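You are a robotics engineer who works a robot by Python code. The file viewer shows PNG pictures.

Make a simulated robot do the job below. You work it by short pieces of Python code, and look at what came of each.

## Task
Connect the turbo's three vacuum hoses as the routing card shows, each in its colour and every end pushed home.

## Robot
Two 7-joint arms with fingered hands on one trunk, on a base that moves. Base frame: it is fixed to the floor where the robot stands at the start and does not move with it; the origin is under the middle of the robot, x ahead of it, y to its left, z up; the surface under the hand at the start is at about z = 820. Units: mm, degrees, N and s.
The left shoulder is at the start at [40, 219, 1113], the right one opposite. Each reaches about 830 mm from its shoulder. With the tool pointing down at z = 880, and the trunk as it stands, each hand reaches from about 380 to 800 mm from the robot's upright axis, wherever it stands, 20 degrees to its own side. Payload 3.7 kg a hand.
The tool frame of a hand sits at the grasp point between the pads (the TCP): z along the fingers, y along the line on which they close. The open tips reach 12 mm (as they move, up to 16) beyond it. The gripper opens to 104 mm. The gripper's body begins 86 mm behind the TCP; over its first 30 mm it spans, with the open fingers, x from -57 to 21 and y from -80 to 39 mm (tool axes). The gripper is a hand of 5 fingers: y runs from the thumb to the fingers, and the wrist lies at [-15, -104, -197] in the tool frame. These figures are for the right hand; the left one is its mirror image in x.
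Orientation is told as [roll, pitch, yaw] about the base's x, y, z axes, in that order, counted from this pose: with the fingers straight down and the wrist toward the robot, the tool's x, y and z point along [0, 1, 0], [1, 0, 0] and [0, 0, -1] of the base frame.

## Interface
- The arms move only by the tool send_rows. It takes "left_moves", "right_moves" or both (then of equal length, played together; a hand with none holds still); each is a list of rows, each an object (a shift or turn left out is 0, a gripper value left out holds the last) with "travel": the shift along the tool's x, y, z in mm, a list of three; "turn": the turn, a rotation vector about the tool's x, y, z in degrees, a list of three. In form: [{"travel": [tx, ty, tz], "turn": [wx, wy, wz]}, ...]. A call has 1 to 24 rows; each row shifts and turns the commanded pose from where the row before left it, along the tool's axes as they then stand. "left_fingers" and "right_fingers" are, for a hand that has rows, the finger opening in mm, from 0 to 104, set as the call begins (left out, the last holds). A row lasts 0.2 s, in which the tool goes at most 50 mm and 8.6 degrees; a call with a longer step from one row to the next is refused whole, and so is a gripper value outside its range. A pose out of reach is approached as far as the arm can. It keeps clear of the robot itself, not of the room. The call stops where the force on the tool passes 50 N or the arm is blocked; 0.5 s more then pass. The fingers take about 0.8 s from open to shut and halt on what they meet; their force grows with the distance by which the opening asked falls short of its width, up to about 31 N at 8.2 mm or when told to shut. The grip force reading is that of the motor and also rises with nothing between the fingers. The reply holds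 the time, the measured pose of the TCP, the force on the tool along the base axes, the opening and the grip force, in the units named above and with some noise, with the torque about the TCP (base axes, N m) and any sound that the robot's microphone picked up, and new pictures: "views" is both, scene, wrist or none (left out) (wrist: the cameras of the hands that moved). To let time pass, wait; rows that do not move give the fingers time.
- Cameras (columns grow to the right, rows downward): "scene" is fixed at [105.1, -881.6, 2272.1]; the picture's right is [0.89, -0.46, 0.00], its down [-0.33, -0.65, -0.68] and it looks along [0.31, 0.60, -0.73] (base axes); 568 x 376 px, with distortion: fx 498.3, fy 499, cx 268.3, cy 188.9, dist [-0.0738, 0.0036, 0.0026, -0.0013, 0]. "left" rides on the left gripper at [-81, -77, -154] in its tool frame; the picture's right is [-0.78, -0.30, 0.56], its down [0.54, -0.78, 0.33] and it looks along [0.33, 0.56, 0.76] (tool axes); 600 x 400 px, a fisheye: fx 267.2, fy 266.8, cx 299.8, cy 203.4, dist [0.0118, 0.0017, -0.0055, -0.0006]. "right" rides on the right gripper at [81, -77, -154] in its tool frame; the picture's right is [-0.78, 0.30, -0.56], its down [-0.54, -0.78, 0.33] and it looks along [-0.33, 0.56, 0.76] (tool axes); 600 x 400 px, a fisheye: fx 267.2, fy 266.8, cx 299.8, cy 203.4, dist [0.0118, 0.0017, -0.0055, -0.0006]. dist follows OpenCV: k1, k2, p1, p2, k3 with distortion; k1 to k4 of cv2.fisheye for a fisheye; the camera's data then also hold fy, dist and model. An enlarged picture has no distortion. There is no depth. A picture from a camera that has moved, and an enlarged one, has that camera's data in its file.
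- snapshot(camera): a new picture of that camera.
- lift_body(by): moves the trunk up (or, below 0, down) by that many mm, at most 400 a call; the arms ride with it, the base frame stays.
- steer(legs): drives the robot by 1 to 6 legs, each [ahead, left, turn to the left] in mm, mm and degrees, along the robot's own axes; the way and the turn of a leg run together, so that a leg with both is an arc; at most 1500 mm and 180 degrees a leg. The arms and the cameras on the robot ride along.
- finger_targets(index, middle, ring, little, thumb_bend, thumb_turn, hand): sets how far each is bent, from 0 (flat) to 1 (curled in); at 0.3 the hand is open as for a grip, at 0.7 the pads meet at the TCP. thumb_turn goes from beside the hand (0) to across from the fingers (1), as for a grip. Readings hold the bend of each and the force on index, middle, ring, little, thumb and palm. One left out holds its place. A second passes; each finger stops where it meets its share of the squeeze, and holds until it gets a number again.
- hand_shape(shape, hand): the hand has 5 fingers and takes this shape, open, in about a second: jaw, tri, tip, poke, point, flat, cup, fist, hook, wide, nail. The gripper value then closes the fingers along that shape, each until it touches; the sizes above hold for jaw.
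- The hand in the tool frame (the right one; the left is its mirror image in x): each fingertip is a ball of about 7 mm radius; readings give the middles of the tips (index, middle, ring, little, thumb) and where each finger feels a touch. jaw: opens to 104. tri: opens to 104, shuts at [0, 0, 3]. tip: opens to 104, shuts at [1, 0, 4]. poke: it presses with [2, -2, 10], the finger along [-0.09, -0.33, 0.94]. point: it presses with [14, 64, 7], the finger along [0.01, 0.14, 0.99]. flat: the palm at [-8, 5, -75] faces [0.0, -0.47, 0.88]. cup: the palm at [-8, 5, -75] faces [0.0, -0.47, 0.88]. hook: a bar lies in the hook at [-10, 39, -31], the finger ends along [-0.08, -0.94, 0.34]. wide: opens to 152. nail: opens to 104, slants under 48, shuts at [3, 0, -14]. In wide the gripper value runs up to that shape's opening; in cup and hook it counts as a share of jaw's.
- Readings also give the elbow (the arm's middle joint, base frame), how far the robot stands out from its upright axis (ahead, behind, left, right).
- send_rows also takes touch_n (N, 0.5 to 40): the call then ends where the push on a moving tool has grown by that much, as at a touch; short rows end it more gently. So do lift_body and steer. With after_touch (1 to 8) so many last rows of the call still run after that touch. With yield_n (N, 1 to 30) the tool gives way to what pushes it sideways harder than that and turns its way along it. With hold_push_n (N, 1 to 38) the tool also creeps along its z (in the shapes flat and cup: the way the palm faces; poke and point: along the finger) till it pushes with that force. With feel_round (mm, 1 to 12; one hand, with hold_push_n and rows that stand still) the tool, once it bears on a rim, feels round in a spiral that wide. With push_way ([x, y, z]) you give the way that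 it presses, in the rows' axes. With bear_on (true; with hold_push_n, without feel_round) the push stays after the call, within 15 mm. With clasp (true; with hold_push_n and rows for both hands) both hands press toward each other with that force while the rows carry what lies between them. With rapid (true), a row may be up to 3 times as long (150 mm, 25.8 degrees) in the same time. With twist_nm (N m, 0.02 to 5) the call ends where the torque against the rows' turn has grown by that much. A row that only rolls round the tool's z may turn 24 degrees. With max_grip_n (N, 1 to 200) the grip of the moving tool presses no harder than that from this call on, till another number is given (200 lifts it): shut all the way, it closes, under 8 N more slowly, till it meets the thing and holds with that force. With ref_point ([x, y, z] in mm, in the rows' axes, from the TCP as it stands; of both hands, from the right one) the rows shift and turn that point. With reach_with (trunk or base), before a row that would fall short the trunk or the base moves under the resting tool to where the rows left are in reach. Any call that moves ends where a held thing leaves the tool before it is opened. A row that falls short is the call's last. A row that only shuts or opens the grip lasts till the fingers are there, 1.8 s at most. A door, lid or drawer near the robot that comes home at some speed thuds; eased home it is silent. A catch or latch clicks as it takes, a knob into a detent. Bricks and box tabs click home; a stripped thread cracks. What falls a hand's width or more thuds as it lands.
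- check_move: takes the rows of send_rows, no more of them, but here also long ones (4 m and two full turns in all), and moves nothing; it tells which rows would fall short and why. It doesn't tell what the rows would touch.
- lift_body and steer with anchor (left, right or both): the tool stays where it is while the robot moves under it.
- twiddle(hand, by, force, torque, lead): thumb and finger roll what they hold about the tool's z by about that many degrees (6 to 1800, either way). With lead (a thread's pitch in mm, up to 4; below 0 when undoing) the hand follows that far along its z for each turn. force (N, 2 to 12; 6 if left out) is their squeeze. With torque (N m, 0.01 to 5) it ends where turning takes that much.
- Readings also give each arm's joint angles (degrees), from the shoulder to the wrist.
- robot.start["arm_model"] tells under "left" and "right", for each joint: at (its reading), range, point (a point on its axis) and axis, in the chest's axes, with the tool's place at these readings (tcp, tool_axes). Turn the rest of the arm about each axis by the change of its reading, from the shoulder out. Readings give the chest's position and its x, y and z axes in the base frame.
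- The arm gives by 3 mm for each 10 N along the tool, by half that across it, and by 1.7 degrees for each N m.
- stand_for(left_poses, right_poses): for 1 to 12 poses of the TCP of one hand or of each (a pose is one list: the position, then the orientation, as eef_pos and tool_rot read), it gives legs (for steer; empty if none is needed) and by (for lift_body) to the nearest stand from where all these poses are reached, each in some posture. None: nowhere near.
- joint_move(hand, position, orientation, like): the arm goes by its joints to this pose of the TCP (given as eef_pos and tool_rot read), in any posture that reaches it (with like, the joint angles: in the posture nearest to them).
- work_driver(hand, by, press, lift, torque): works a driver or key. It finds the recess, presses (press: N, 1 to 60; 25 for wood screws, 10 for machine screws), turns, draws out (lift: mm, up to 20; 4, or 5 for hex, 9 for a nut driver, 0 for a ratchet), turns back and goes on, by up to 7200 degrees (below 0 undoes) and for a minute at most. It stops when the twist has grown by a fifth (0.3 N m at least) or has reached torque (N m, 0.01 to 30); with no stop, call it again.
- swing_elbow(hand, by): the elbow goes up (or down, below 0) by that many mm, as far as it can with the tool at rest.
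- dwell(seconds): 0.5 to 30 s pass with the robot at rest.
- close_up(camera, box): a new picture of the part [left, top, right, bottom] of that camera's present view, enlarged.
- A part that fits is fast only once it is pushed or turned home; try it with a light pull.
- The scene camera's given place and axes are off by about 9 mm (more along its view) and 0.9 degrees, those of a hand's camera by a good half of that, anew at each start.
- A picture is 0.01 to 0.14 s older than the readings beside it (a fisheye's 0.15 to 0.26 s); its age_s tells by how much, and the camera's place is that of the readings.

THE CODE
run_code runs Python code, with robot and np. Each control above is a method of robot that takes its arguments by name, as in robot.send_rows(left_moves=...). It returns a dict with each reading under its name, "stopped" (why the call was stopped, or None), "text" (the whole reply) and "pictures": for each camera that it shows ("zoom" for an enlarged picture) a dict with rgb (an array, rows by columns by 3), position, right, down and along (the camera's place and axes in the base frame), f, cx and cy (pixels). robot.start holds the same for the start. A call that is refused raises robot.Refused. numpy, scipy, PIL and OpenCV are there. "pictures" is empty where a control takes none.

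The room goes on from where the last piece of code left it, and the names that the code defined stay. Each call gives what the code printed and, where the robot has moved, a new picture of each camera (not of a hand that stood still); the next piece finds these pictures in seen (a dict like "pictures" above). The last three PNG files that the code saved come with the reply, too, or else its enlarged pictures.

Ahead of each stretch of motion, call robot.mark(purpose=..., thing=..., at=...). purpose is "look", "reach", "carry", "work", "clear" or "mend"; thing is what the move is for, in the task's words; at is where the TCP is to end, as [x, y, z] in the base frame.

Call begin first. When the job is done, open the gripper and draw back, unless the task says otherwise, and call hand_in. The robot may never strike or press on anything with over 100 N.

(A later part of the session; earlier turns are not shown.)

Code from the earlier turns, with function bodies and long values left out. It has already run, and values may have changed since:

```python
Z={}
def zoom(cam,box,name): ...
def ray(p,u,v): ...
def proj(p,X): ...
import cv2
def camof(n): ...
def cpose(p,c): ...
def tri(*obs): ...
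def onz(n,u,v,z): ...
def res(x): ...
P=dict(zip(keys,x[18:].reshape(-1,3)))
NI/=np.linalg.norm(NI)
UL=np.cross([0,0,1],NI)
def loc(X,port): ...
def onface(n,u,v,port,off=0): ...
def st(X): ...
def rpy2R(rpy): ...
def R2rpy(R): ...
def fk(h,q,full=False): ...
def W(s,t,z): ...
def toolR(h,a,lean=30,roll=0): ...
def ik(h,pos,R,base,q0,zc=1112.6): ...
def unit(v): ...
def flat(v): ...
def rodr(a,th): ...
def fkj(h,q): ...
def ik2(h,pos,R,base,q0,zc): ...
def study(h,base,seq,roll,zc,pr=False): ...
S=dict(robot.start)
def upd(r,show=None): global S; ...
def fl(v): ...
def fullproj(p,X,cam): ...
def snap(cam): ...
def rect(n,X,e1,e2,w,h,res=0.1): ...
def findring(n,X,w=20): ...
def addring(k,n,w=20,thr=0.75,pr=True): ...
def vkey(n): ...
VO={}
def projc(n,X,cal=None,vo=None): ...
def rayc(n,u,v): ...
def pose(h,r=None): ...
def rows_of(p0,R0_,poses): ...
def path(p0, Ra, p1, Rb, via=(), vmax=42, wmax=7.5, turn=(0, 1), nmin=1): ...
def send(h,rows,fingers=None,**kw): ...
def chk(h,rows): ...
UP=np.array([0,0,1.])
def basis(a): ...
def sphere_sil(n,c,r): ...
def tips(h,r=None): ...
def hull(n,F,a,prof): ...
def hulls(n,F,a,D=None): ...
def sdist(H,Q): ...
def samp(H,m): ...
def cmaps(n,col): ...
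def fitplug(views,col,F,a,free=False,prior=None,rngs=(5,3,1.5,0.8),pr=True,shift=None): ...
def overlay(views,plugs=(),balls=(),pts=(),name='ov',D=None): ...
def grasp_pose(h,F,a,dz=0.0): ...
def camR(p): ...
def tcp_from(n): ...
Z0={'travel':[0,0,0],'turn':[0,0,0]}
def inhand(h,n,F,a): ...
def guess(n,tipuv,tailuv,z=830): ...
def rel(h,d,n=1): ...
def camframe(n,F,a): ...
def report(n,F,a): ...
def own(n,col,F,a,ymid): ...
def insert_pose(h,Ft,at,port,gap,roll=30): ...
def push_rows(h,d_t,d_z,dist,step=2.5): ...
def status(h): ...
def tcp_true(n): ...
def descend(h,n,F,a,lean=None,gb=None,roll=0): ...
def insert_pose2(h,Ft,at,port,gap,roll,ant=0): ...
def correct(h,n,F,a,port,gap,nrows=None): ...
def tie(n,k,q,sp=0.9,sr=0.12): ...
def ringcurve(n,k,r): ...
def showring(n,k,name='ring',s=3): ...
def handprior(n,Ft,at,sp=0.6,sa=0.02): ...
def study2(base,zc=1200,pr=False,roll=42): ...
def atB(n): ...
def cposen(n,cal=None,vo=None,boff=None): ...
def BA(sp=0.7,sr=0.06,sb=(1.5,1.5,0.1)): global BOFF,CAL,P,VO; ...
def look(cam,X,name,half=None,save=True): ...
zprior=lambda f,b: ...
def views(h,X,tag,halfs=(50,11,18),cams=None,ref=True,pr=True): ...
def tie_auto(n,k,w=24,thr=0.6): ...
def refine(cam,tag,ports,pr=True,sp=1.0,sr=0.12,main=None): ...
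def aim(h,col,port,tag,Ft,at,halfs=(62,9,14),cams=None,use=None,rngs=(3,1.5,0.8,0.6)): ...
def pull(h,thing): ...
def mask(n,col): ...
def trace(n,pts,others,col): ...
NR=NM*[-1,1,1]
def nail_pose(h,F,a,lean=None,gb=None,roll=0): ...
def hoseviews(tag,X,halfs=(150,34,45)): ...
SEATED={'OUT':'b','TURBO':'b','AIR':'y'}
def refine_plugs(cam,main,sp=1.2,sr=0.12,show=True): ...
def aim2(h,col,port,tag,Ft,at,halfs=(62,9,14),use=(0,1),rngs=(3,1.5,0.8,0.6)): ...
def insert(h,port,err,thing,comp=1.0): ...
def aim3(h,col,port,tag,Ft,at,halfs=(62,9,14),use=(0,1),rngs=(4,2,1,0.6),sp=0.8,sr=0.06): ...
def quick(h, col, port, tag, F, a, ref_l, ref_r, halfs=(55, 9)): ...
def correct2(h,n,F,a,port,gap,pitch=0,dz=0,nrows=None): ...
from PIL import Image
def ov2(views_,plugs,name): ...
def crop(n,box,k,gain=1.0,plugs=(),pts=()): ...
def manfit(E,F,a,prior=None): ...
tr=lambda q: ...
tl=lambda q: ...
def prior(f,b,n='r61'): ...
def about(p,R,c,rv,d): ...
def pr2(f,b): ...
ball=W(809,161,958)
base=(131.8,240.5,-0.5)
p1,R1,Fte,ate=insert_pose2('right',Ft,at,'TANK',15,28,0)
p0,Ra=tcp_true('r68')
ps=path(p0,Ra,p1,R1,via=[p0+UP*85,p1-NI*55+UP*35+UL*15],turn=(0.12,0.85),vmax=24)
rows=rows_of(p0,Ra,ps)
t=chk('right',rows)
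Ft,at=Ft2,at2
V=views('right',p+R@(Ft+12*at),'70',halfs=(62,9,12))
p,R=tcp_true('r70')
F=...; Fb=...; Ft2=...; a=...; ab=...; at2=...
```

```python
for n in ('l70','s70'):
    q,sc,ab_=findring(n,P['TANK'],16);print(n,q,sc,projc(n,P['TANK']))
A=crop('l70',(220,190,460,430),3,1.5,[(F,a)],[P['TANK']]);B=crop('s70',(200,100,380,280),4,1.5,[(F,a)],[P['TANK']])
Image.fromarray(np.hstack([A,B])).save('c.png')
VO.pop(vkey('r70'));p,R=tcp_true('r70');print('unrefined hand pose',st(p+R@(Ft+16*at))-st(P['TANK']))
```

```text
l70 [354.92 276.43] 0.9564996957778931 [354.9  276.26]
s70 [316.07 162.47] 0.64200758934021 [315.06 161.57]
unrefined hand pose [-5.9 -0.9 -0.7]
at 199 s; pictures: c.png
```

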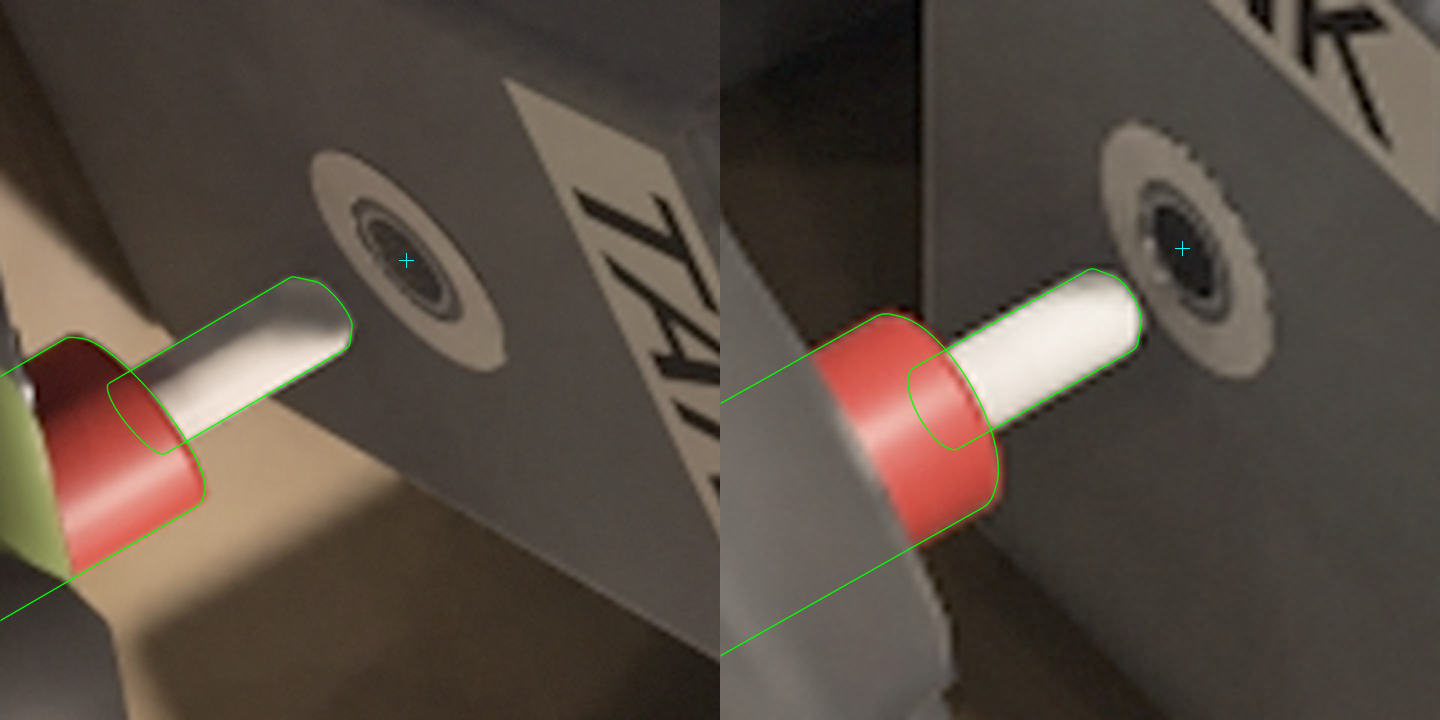

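```python
ok=insert('right','TANK',np.array([-5.6,-0.8,-0.9]),'push other red hose end into TANK',comp=0.5);print(ok)
V=views('right',P['TANK']-10*NI,'71',halfs=(62,9,14),ref=False)
overlay(V,[(P['TANK'],NI)],pts=[P['TANK']])
```

```text
t 200.4 stopped None | pos [725.  278.6 856.6] st [758.8 165.5 856.6] rot [24.0, 27.8, -89.9] F [-2.1, -0.5, -0.4] w 8.6 g 15.6 ff [10.2, 0.0, 0.1, 0.0, 10.0, 0.0] q [60.2, 7.9, -61.8, 62.7, 31.0, -92.3, 155.4] el [ 447.4   -5.1 1050.6]
F st [-2.2 -0.2 -0.4] M [0.03, -0.04, 0.04] [3.8, 10.7, -13.2] [2.3, -13.9, -14.8] [[2.7, 6.4, -14.1], None, None, None, [2.9, -8.4, -14.5]] []
went [11.9  0.1  1.3]
t 202.7 stopped None | pos [739.1 280.9 856.5] st [773.1 165.7 856.5] rot [23.7, 27.7, -90.2] F [-20.0, -4.3, 0.6] w 7.0 g 30.9 ff [32.8, 0.1, 0.0, 0.0, 31.9, 0.1] q [62.0, 5.1, -61.4, 55.1, 31.1, -89.4, 152.7] el [ 453.6    8.  1054.6]
F st [-20.4  -1.2   0.6] M [0.04, -0.21, -0.17] [4.6, 10.3, -13.7] [-1.3, -12.0, -15.8] [[3.8, 6.4, -14.3], None, None, None, [0.5, -7.8, -13.6]] ['heard: snap']
went [26.2  0.3  1.2]
True
at 203 s; pictures: scene, right, ov.png
```

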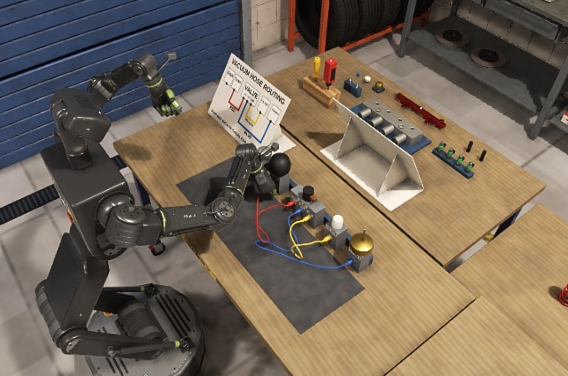

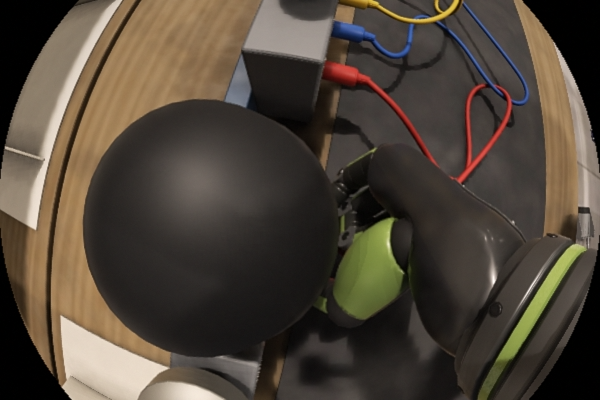

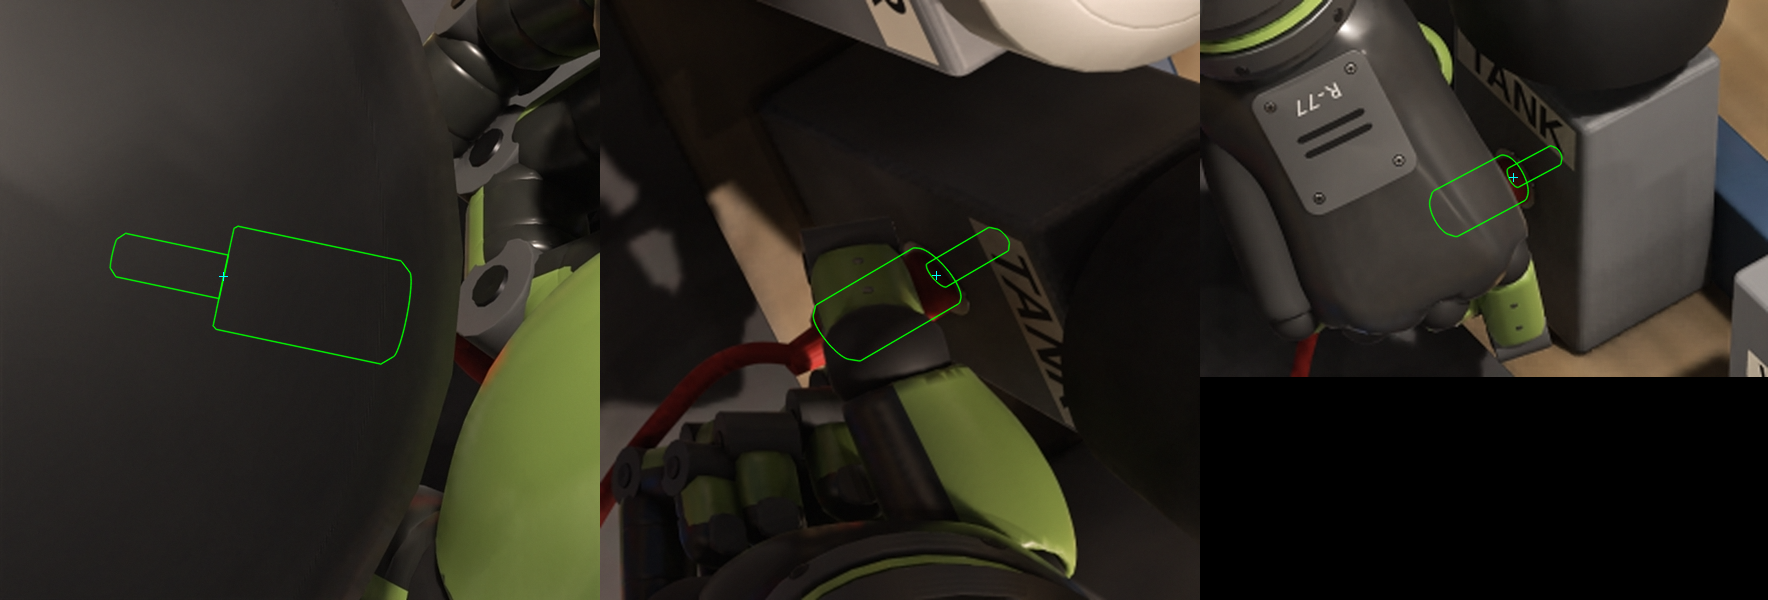

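```python
pull('right','light pull on red hose end in TANK');SEATED['TANK']='r'
fp=st(S['right_force'])[0];print('pull',fp,[l for l in S['text'].split('\n') if 'heard' in l])
p0,Ra=pose('right');back=-Ra[:,2];pa=p0+back*18-NI*3
p1=W(590,110,1010);R1=rodr(UP,np.radians(35))@toolR('right',NI,27,10)
ps=[(p0+back*7-NI*1,Ra),(pa,Ra)]+path(pa,Ra,p1,R1,via=[pa+back*55-NI*25],turn=(0.25,1),vmax=38)[1:]
rows=[Z0]+rows_of(p0,Ra,ps);print([st(q+Q@NR).round().tolist() for q,Q in ps],[(Q.T@(ball-q)).round().tolist() for q,Q in ps]);t=chk('right',rows)
```

```text
t 204.1 stopped None | pos [735.8 281.  856.1] st [769.9 166.3 856.1] rot [24.0, 27.7, -89.9] F [3.7, 0.4, -0.3] w 6.2 g 31.3 ff [29.8, 0.0, 0.0, 0.0, 29.5, 0.1] q [61.1, 6.4, -61.2, 58.9, 30.5, -90.8, 153.8] el [ 451.9    2.7 1055.7]
F st [ 3.7 -0.2 -0.3] M [0.02, 0.05, 0.04] [4.6, 10.3, -13.7] [0.8, -13.5, -14.6] [[4.2, 5.6, -14.1], None, None, None, [2.6, -8.1, -14.6]] []
pull 3.7 []
[[761.0, 158.0, 875.0], [754.0, 154.0, 884.0], [727.0, 144.0, 907.0], [711.0, 139.0, 920.0], [695.0, 134.0, 934.0], [677.0, 129.0, 950.0], [658.0, 124.0, 966.0], [637.0, 118.0, 984.0], [614.0, 112.0, 1002.0], [596.0, 108.0, 1017.0], [588.0, 106.0, 1024.0]] [[73.0, -48.0, -59.0], [75.0, -48.0, -47.0], [87.0, -50.0, -12.0], [100.0, -40.0, 6.0], [112.0, -27.0, 24.0], [125.0, -11.0, 43.0], [138.0, 9.0, 62.0], [150.0, 32.0, 82.0], [160.0, 58.0, 103.0], [167.0, 81.0, 120.0], [169.0, 92.0, 127.0]]
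12 rows: every row is in reach
right fingertips at the last pose, as now bent (base frame): [[571.0, 186.0, 1023.0], [544.0, 168.0, 1058.0], [529.0, 157.0, 1058.0], [520.0, 149.0, 1056.0], [553.0, 200.0, 1027.0]]
at 204 s; pictures: scene
```

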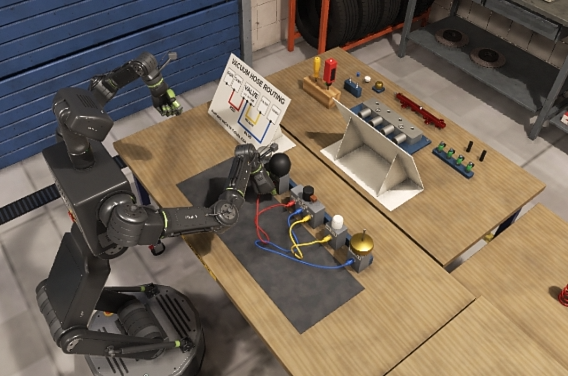

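```python
robot.mark(purpose='clear',thing='red hose end in TANK',at=fl(p1))
r=send('right',rows+[Z0],fingers=30,max_grip_n=12);status('right')
for cam in ('right','left','scene'): snap(cam)
refine('left','72',['EGR'],pr=True,sp=1.0);refine('right','72',['EGR'],pr=True,sp=1.0)
look('scene',W(700,-20,860),'sAll',half=85);look('left',W(700,20,860),'lAll',half=95)
```

```text
t 207.8 stopped None | pos [ 566.1  195.1 1011.4] st [ 589.1  107.1 1011.4] rot [27.1, 10.0, -46.3] F [0.2, -0.6, 1.0] w 30.5 g 0.2 ff [0.0, 0.0, 0.1, 0.0, 0.0, 0.1] q [70.2, 39.9, -68.0, 128.2, 45.2, -109.5, 138.1] el [ 409.8 -170.1 1118.3]
F st [ 0.1 -0.6  1. ] M [-0.03, -0.01, -0.02] [1.6, 22.5, -14.2] [1.8, -23.1, -14.8] None []
left [('EGR', 0.88)] vo [ 0.2   0.17 -0.09 -0.02  0.03  0.01] cost 0.1
right [('EGR', 0.88)] vo [-0.41 -0.89 -0.27  0.06 -0.05  0.05] cost 0.7
at 208 s; pictures: scene, right, sAll.png, lAll.png
```

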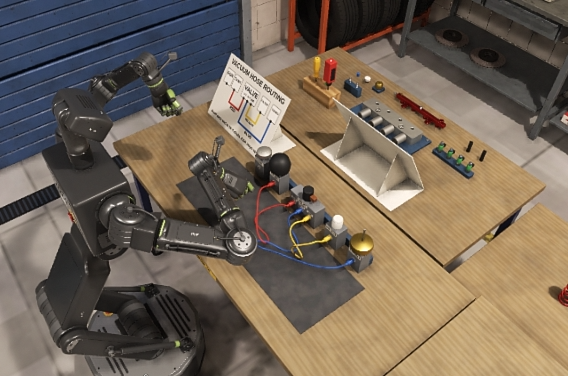

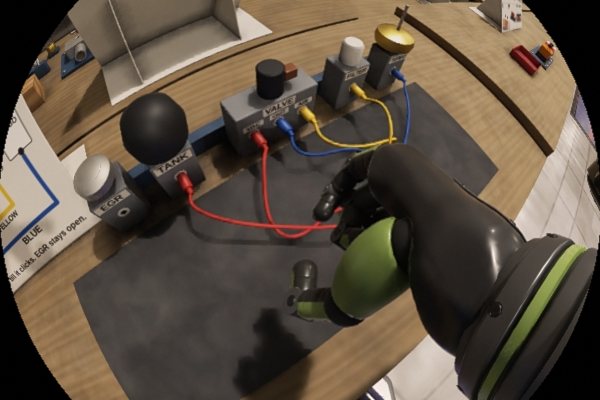

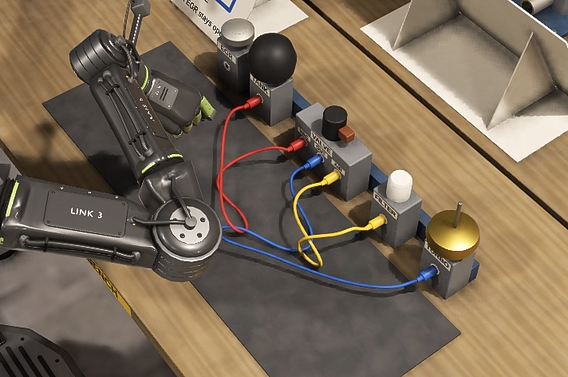

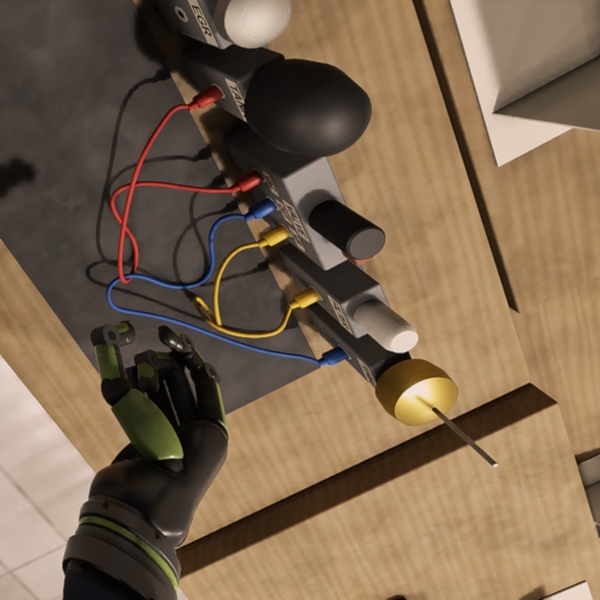

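```python
rowsI=[[],[]]
for k,col in [('TANK','r'),('VAC','r'),('OUT','b'),('AIR','y'),('FILTER','y'),('TURBO','b')]:
    Vv=[]
    for cam,hf in [('right',16),('left',9),('scene',9)]:
        n=cam[0]+'F'+k;look(cam,P[k]-NI*10,n,half=hf,save=False);Vv.append(n)
    Fv,av,_=fitplug(Vv,col,P[k],NI,rngs=(2,1,0.6),pr=False)
    print(k,col,'face - port',st(Fv)-st(P[k]),'tilt %.1f'%np.degrees(np.arccos(av@NI)))
    for j,n in enumerate((Vv[0],Vv[2])):
        c=projc(n,P[k]-NI*8);H,Wd=Z[n]['rgb'].shape[:2];hw=170 if j==0 else 140
        x=int(np.clip(c[0]-hw,0,Wd-2*hw));y=int(np.clip(c[1]-hw-10,0,H-2*hw))
        rowsI[j].append(cv2.resize(crop(n,(x,y,x+2*hw,y+2*hw),1,1.3),(320,320),interpolation=cv2.INTER_CUBIC))
Image.fromarray(np.vstack([np.hstack(r_) for r_ in rowsI])).save('six.png')
z=robot.close_up(camera='scene',box=[195,45,305,155])['pictures']['zoom'];Image.fromarray(z['rgb']).resize((z['rgb'].shape[1]*2,z['rgb'].shape[0]*2),Image.LANCZOS).save('card.png')
look('right',W(770,0,880),'rAll',half=170)
```

```text
TANK r face - port [ 0.5 -0.1 -0.7] tilt 1.6
VAC r face - port [ 0.5 -0.3 -0.7] tilt 2.4
OUT b face - port [ 0.5 -0.3 -0.8] tilt 0.6
AIR y face - port [ 0.1 -0.5  0.1] tilt 1.1
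FILTER y face - port [0.2 0.  0.4] tilt 1.3
TURBO b face - port [0.2 0.1 0. ] tilt 1.1
at 208 s; pictures: six.png, card.png, rAll.png
```

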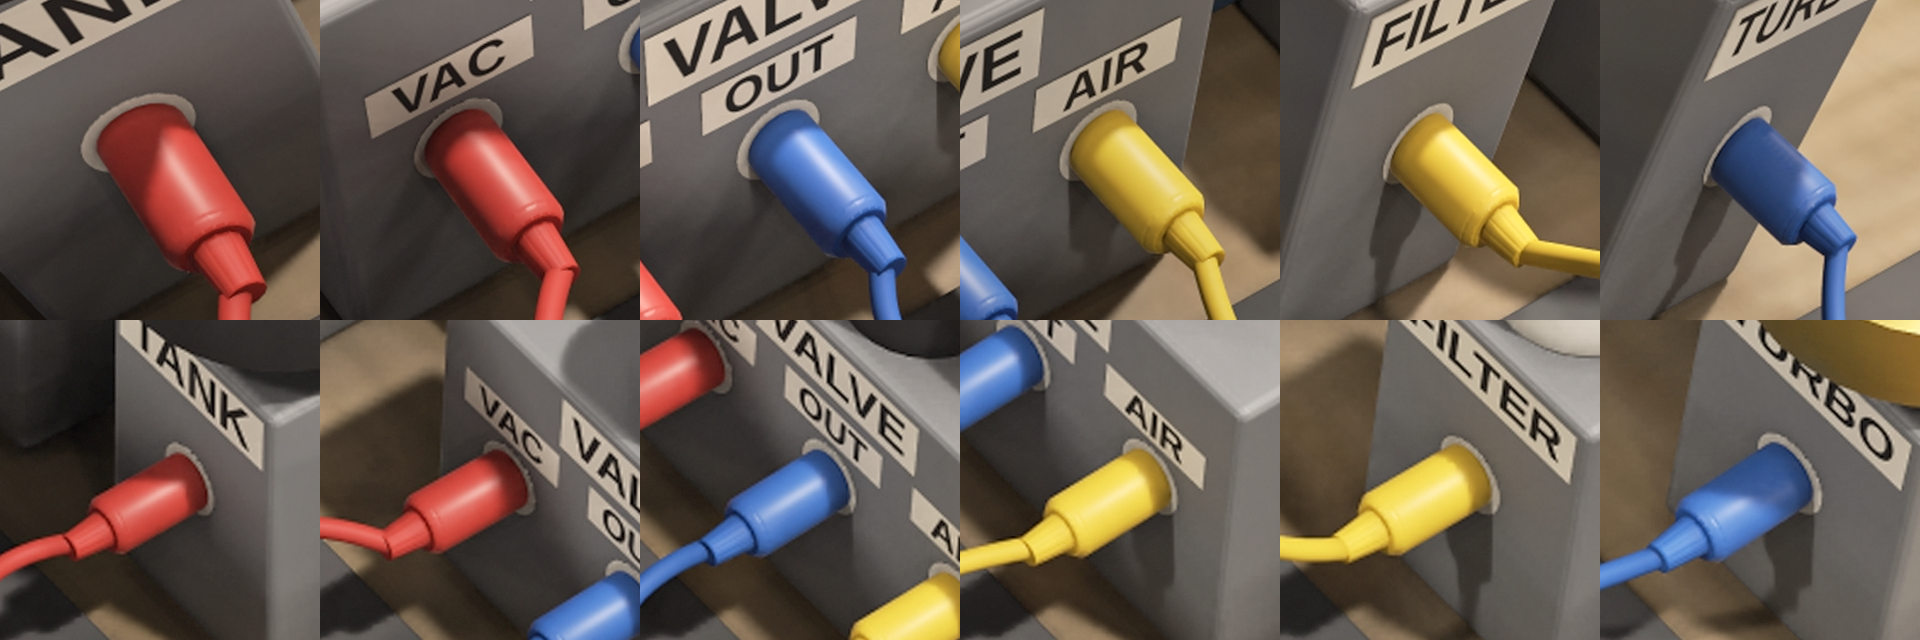

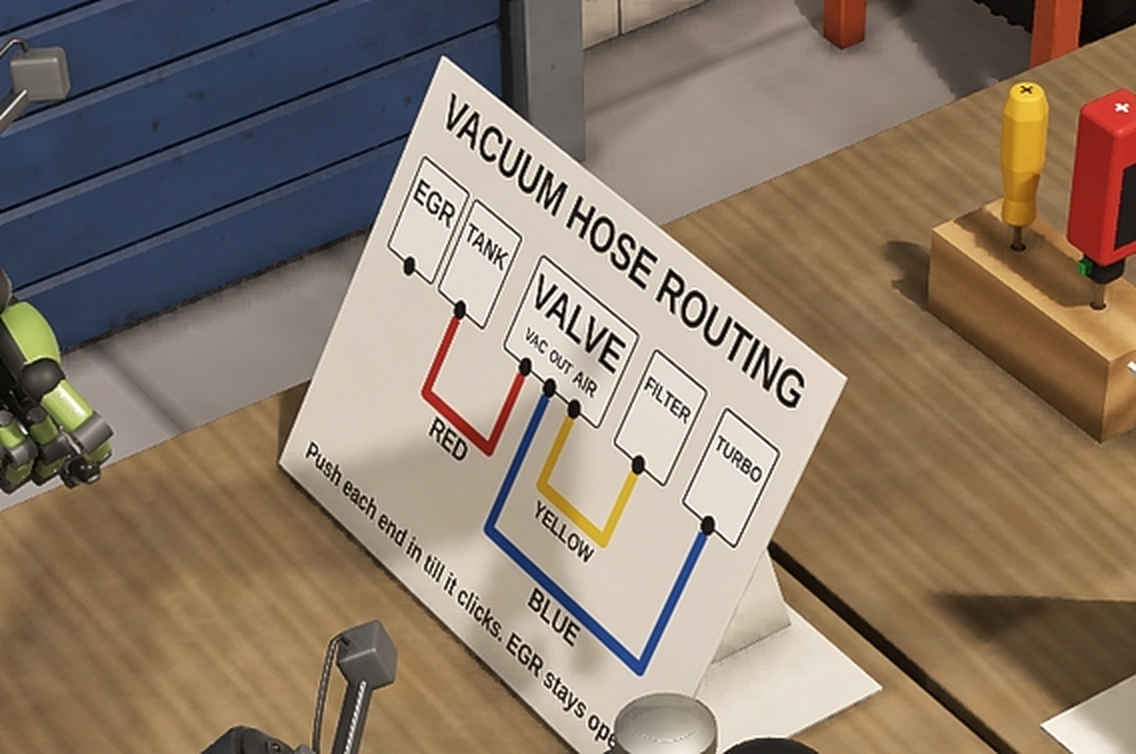

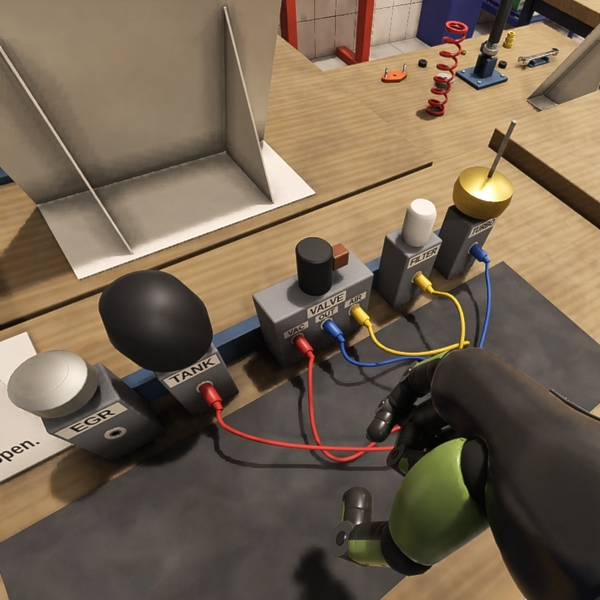

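Request:
hand_in()

```text
Handed in.
```

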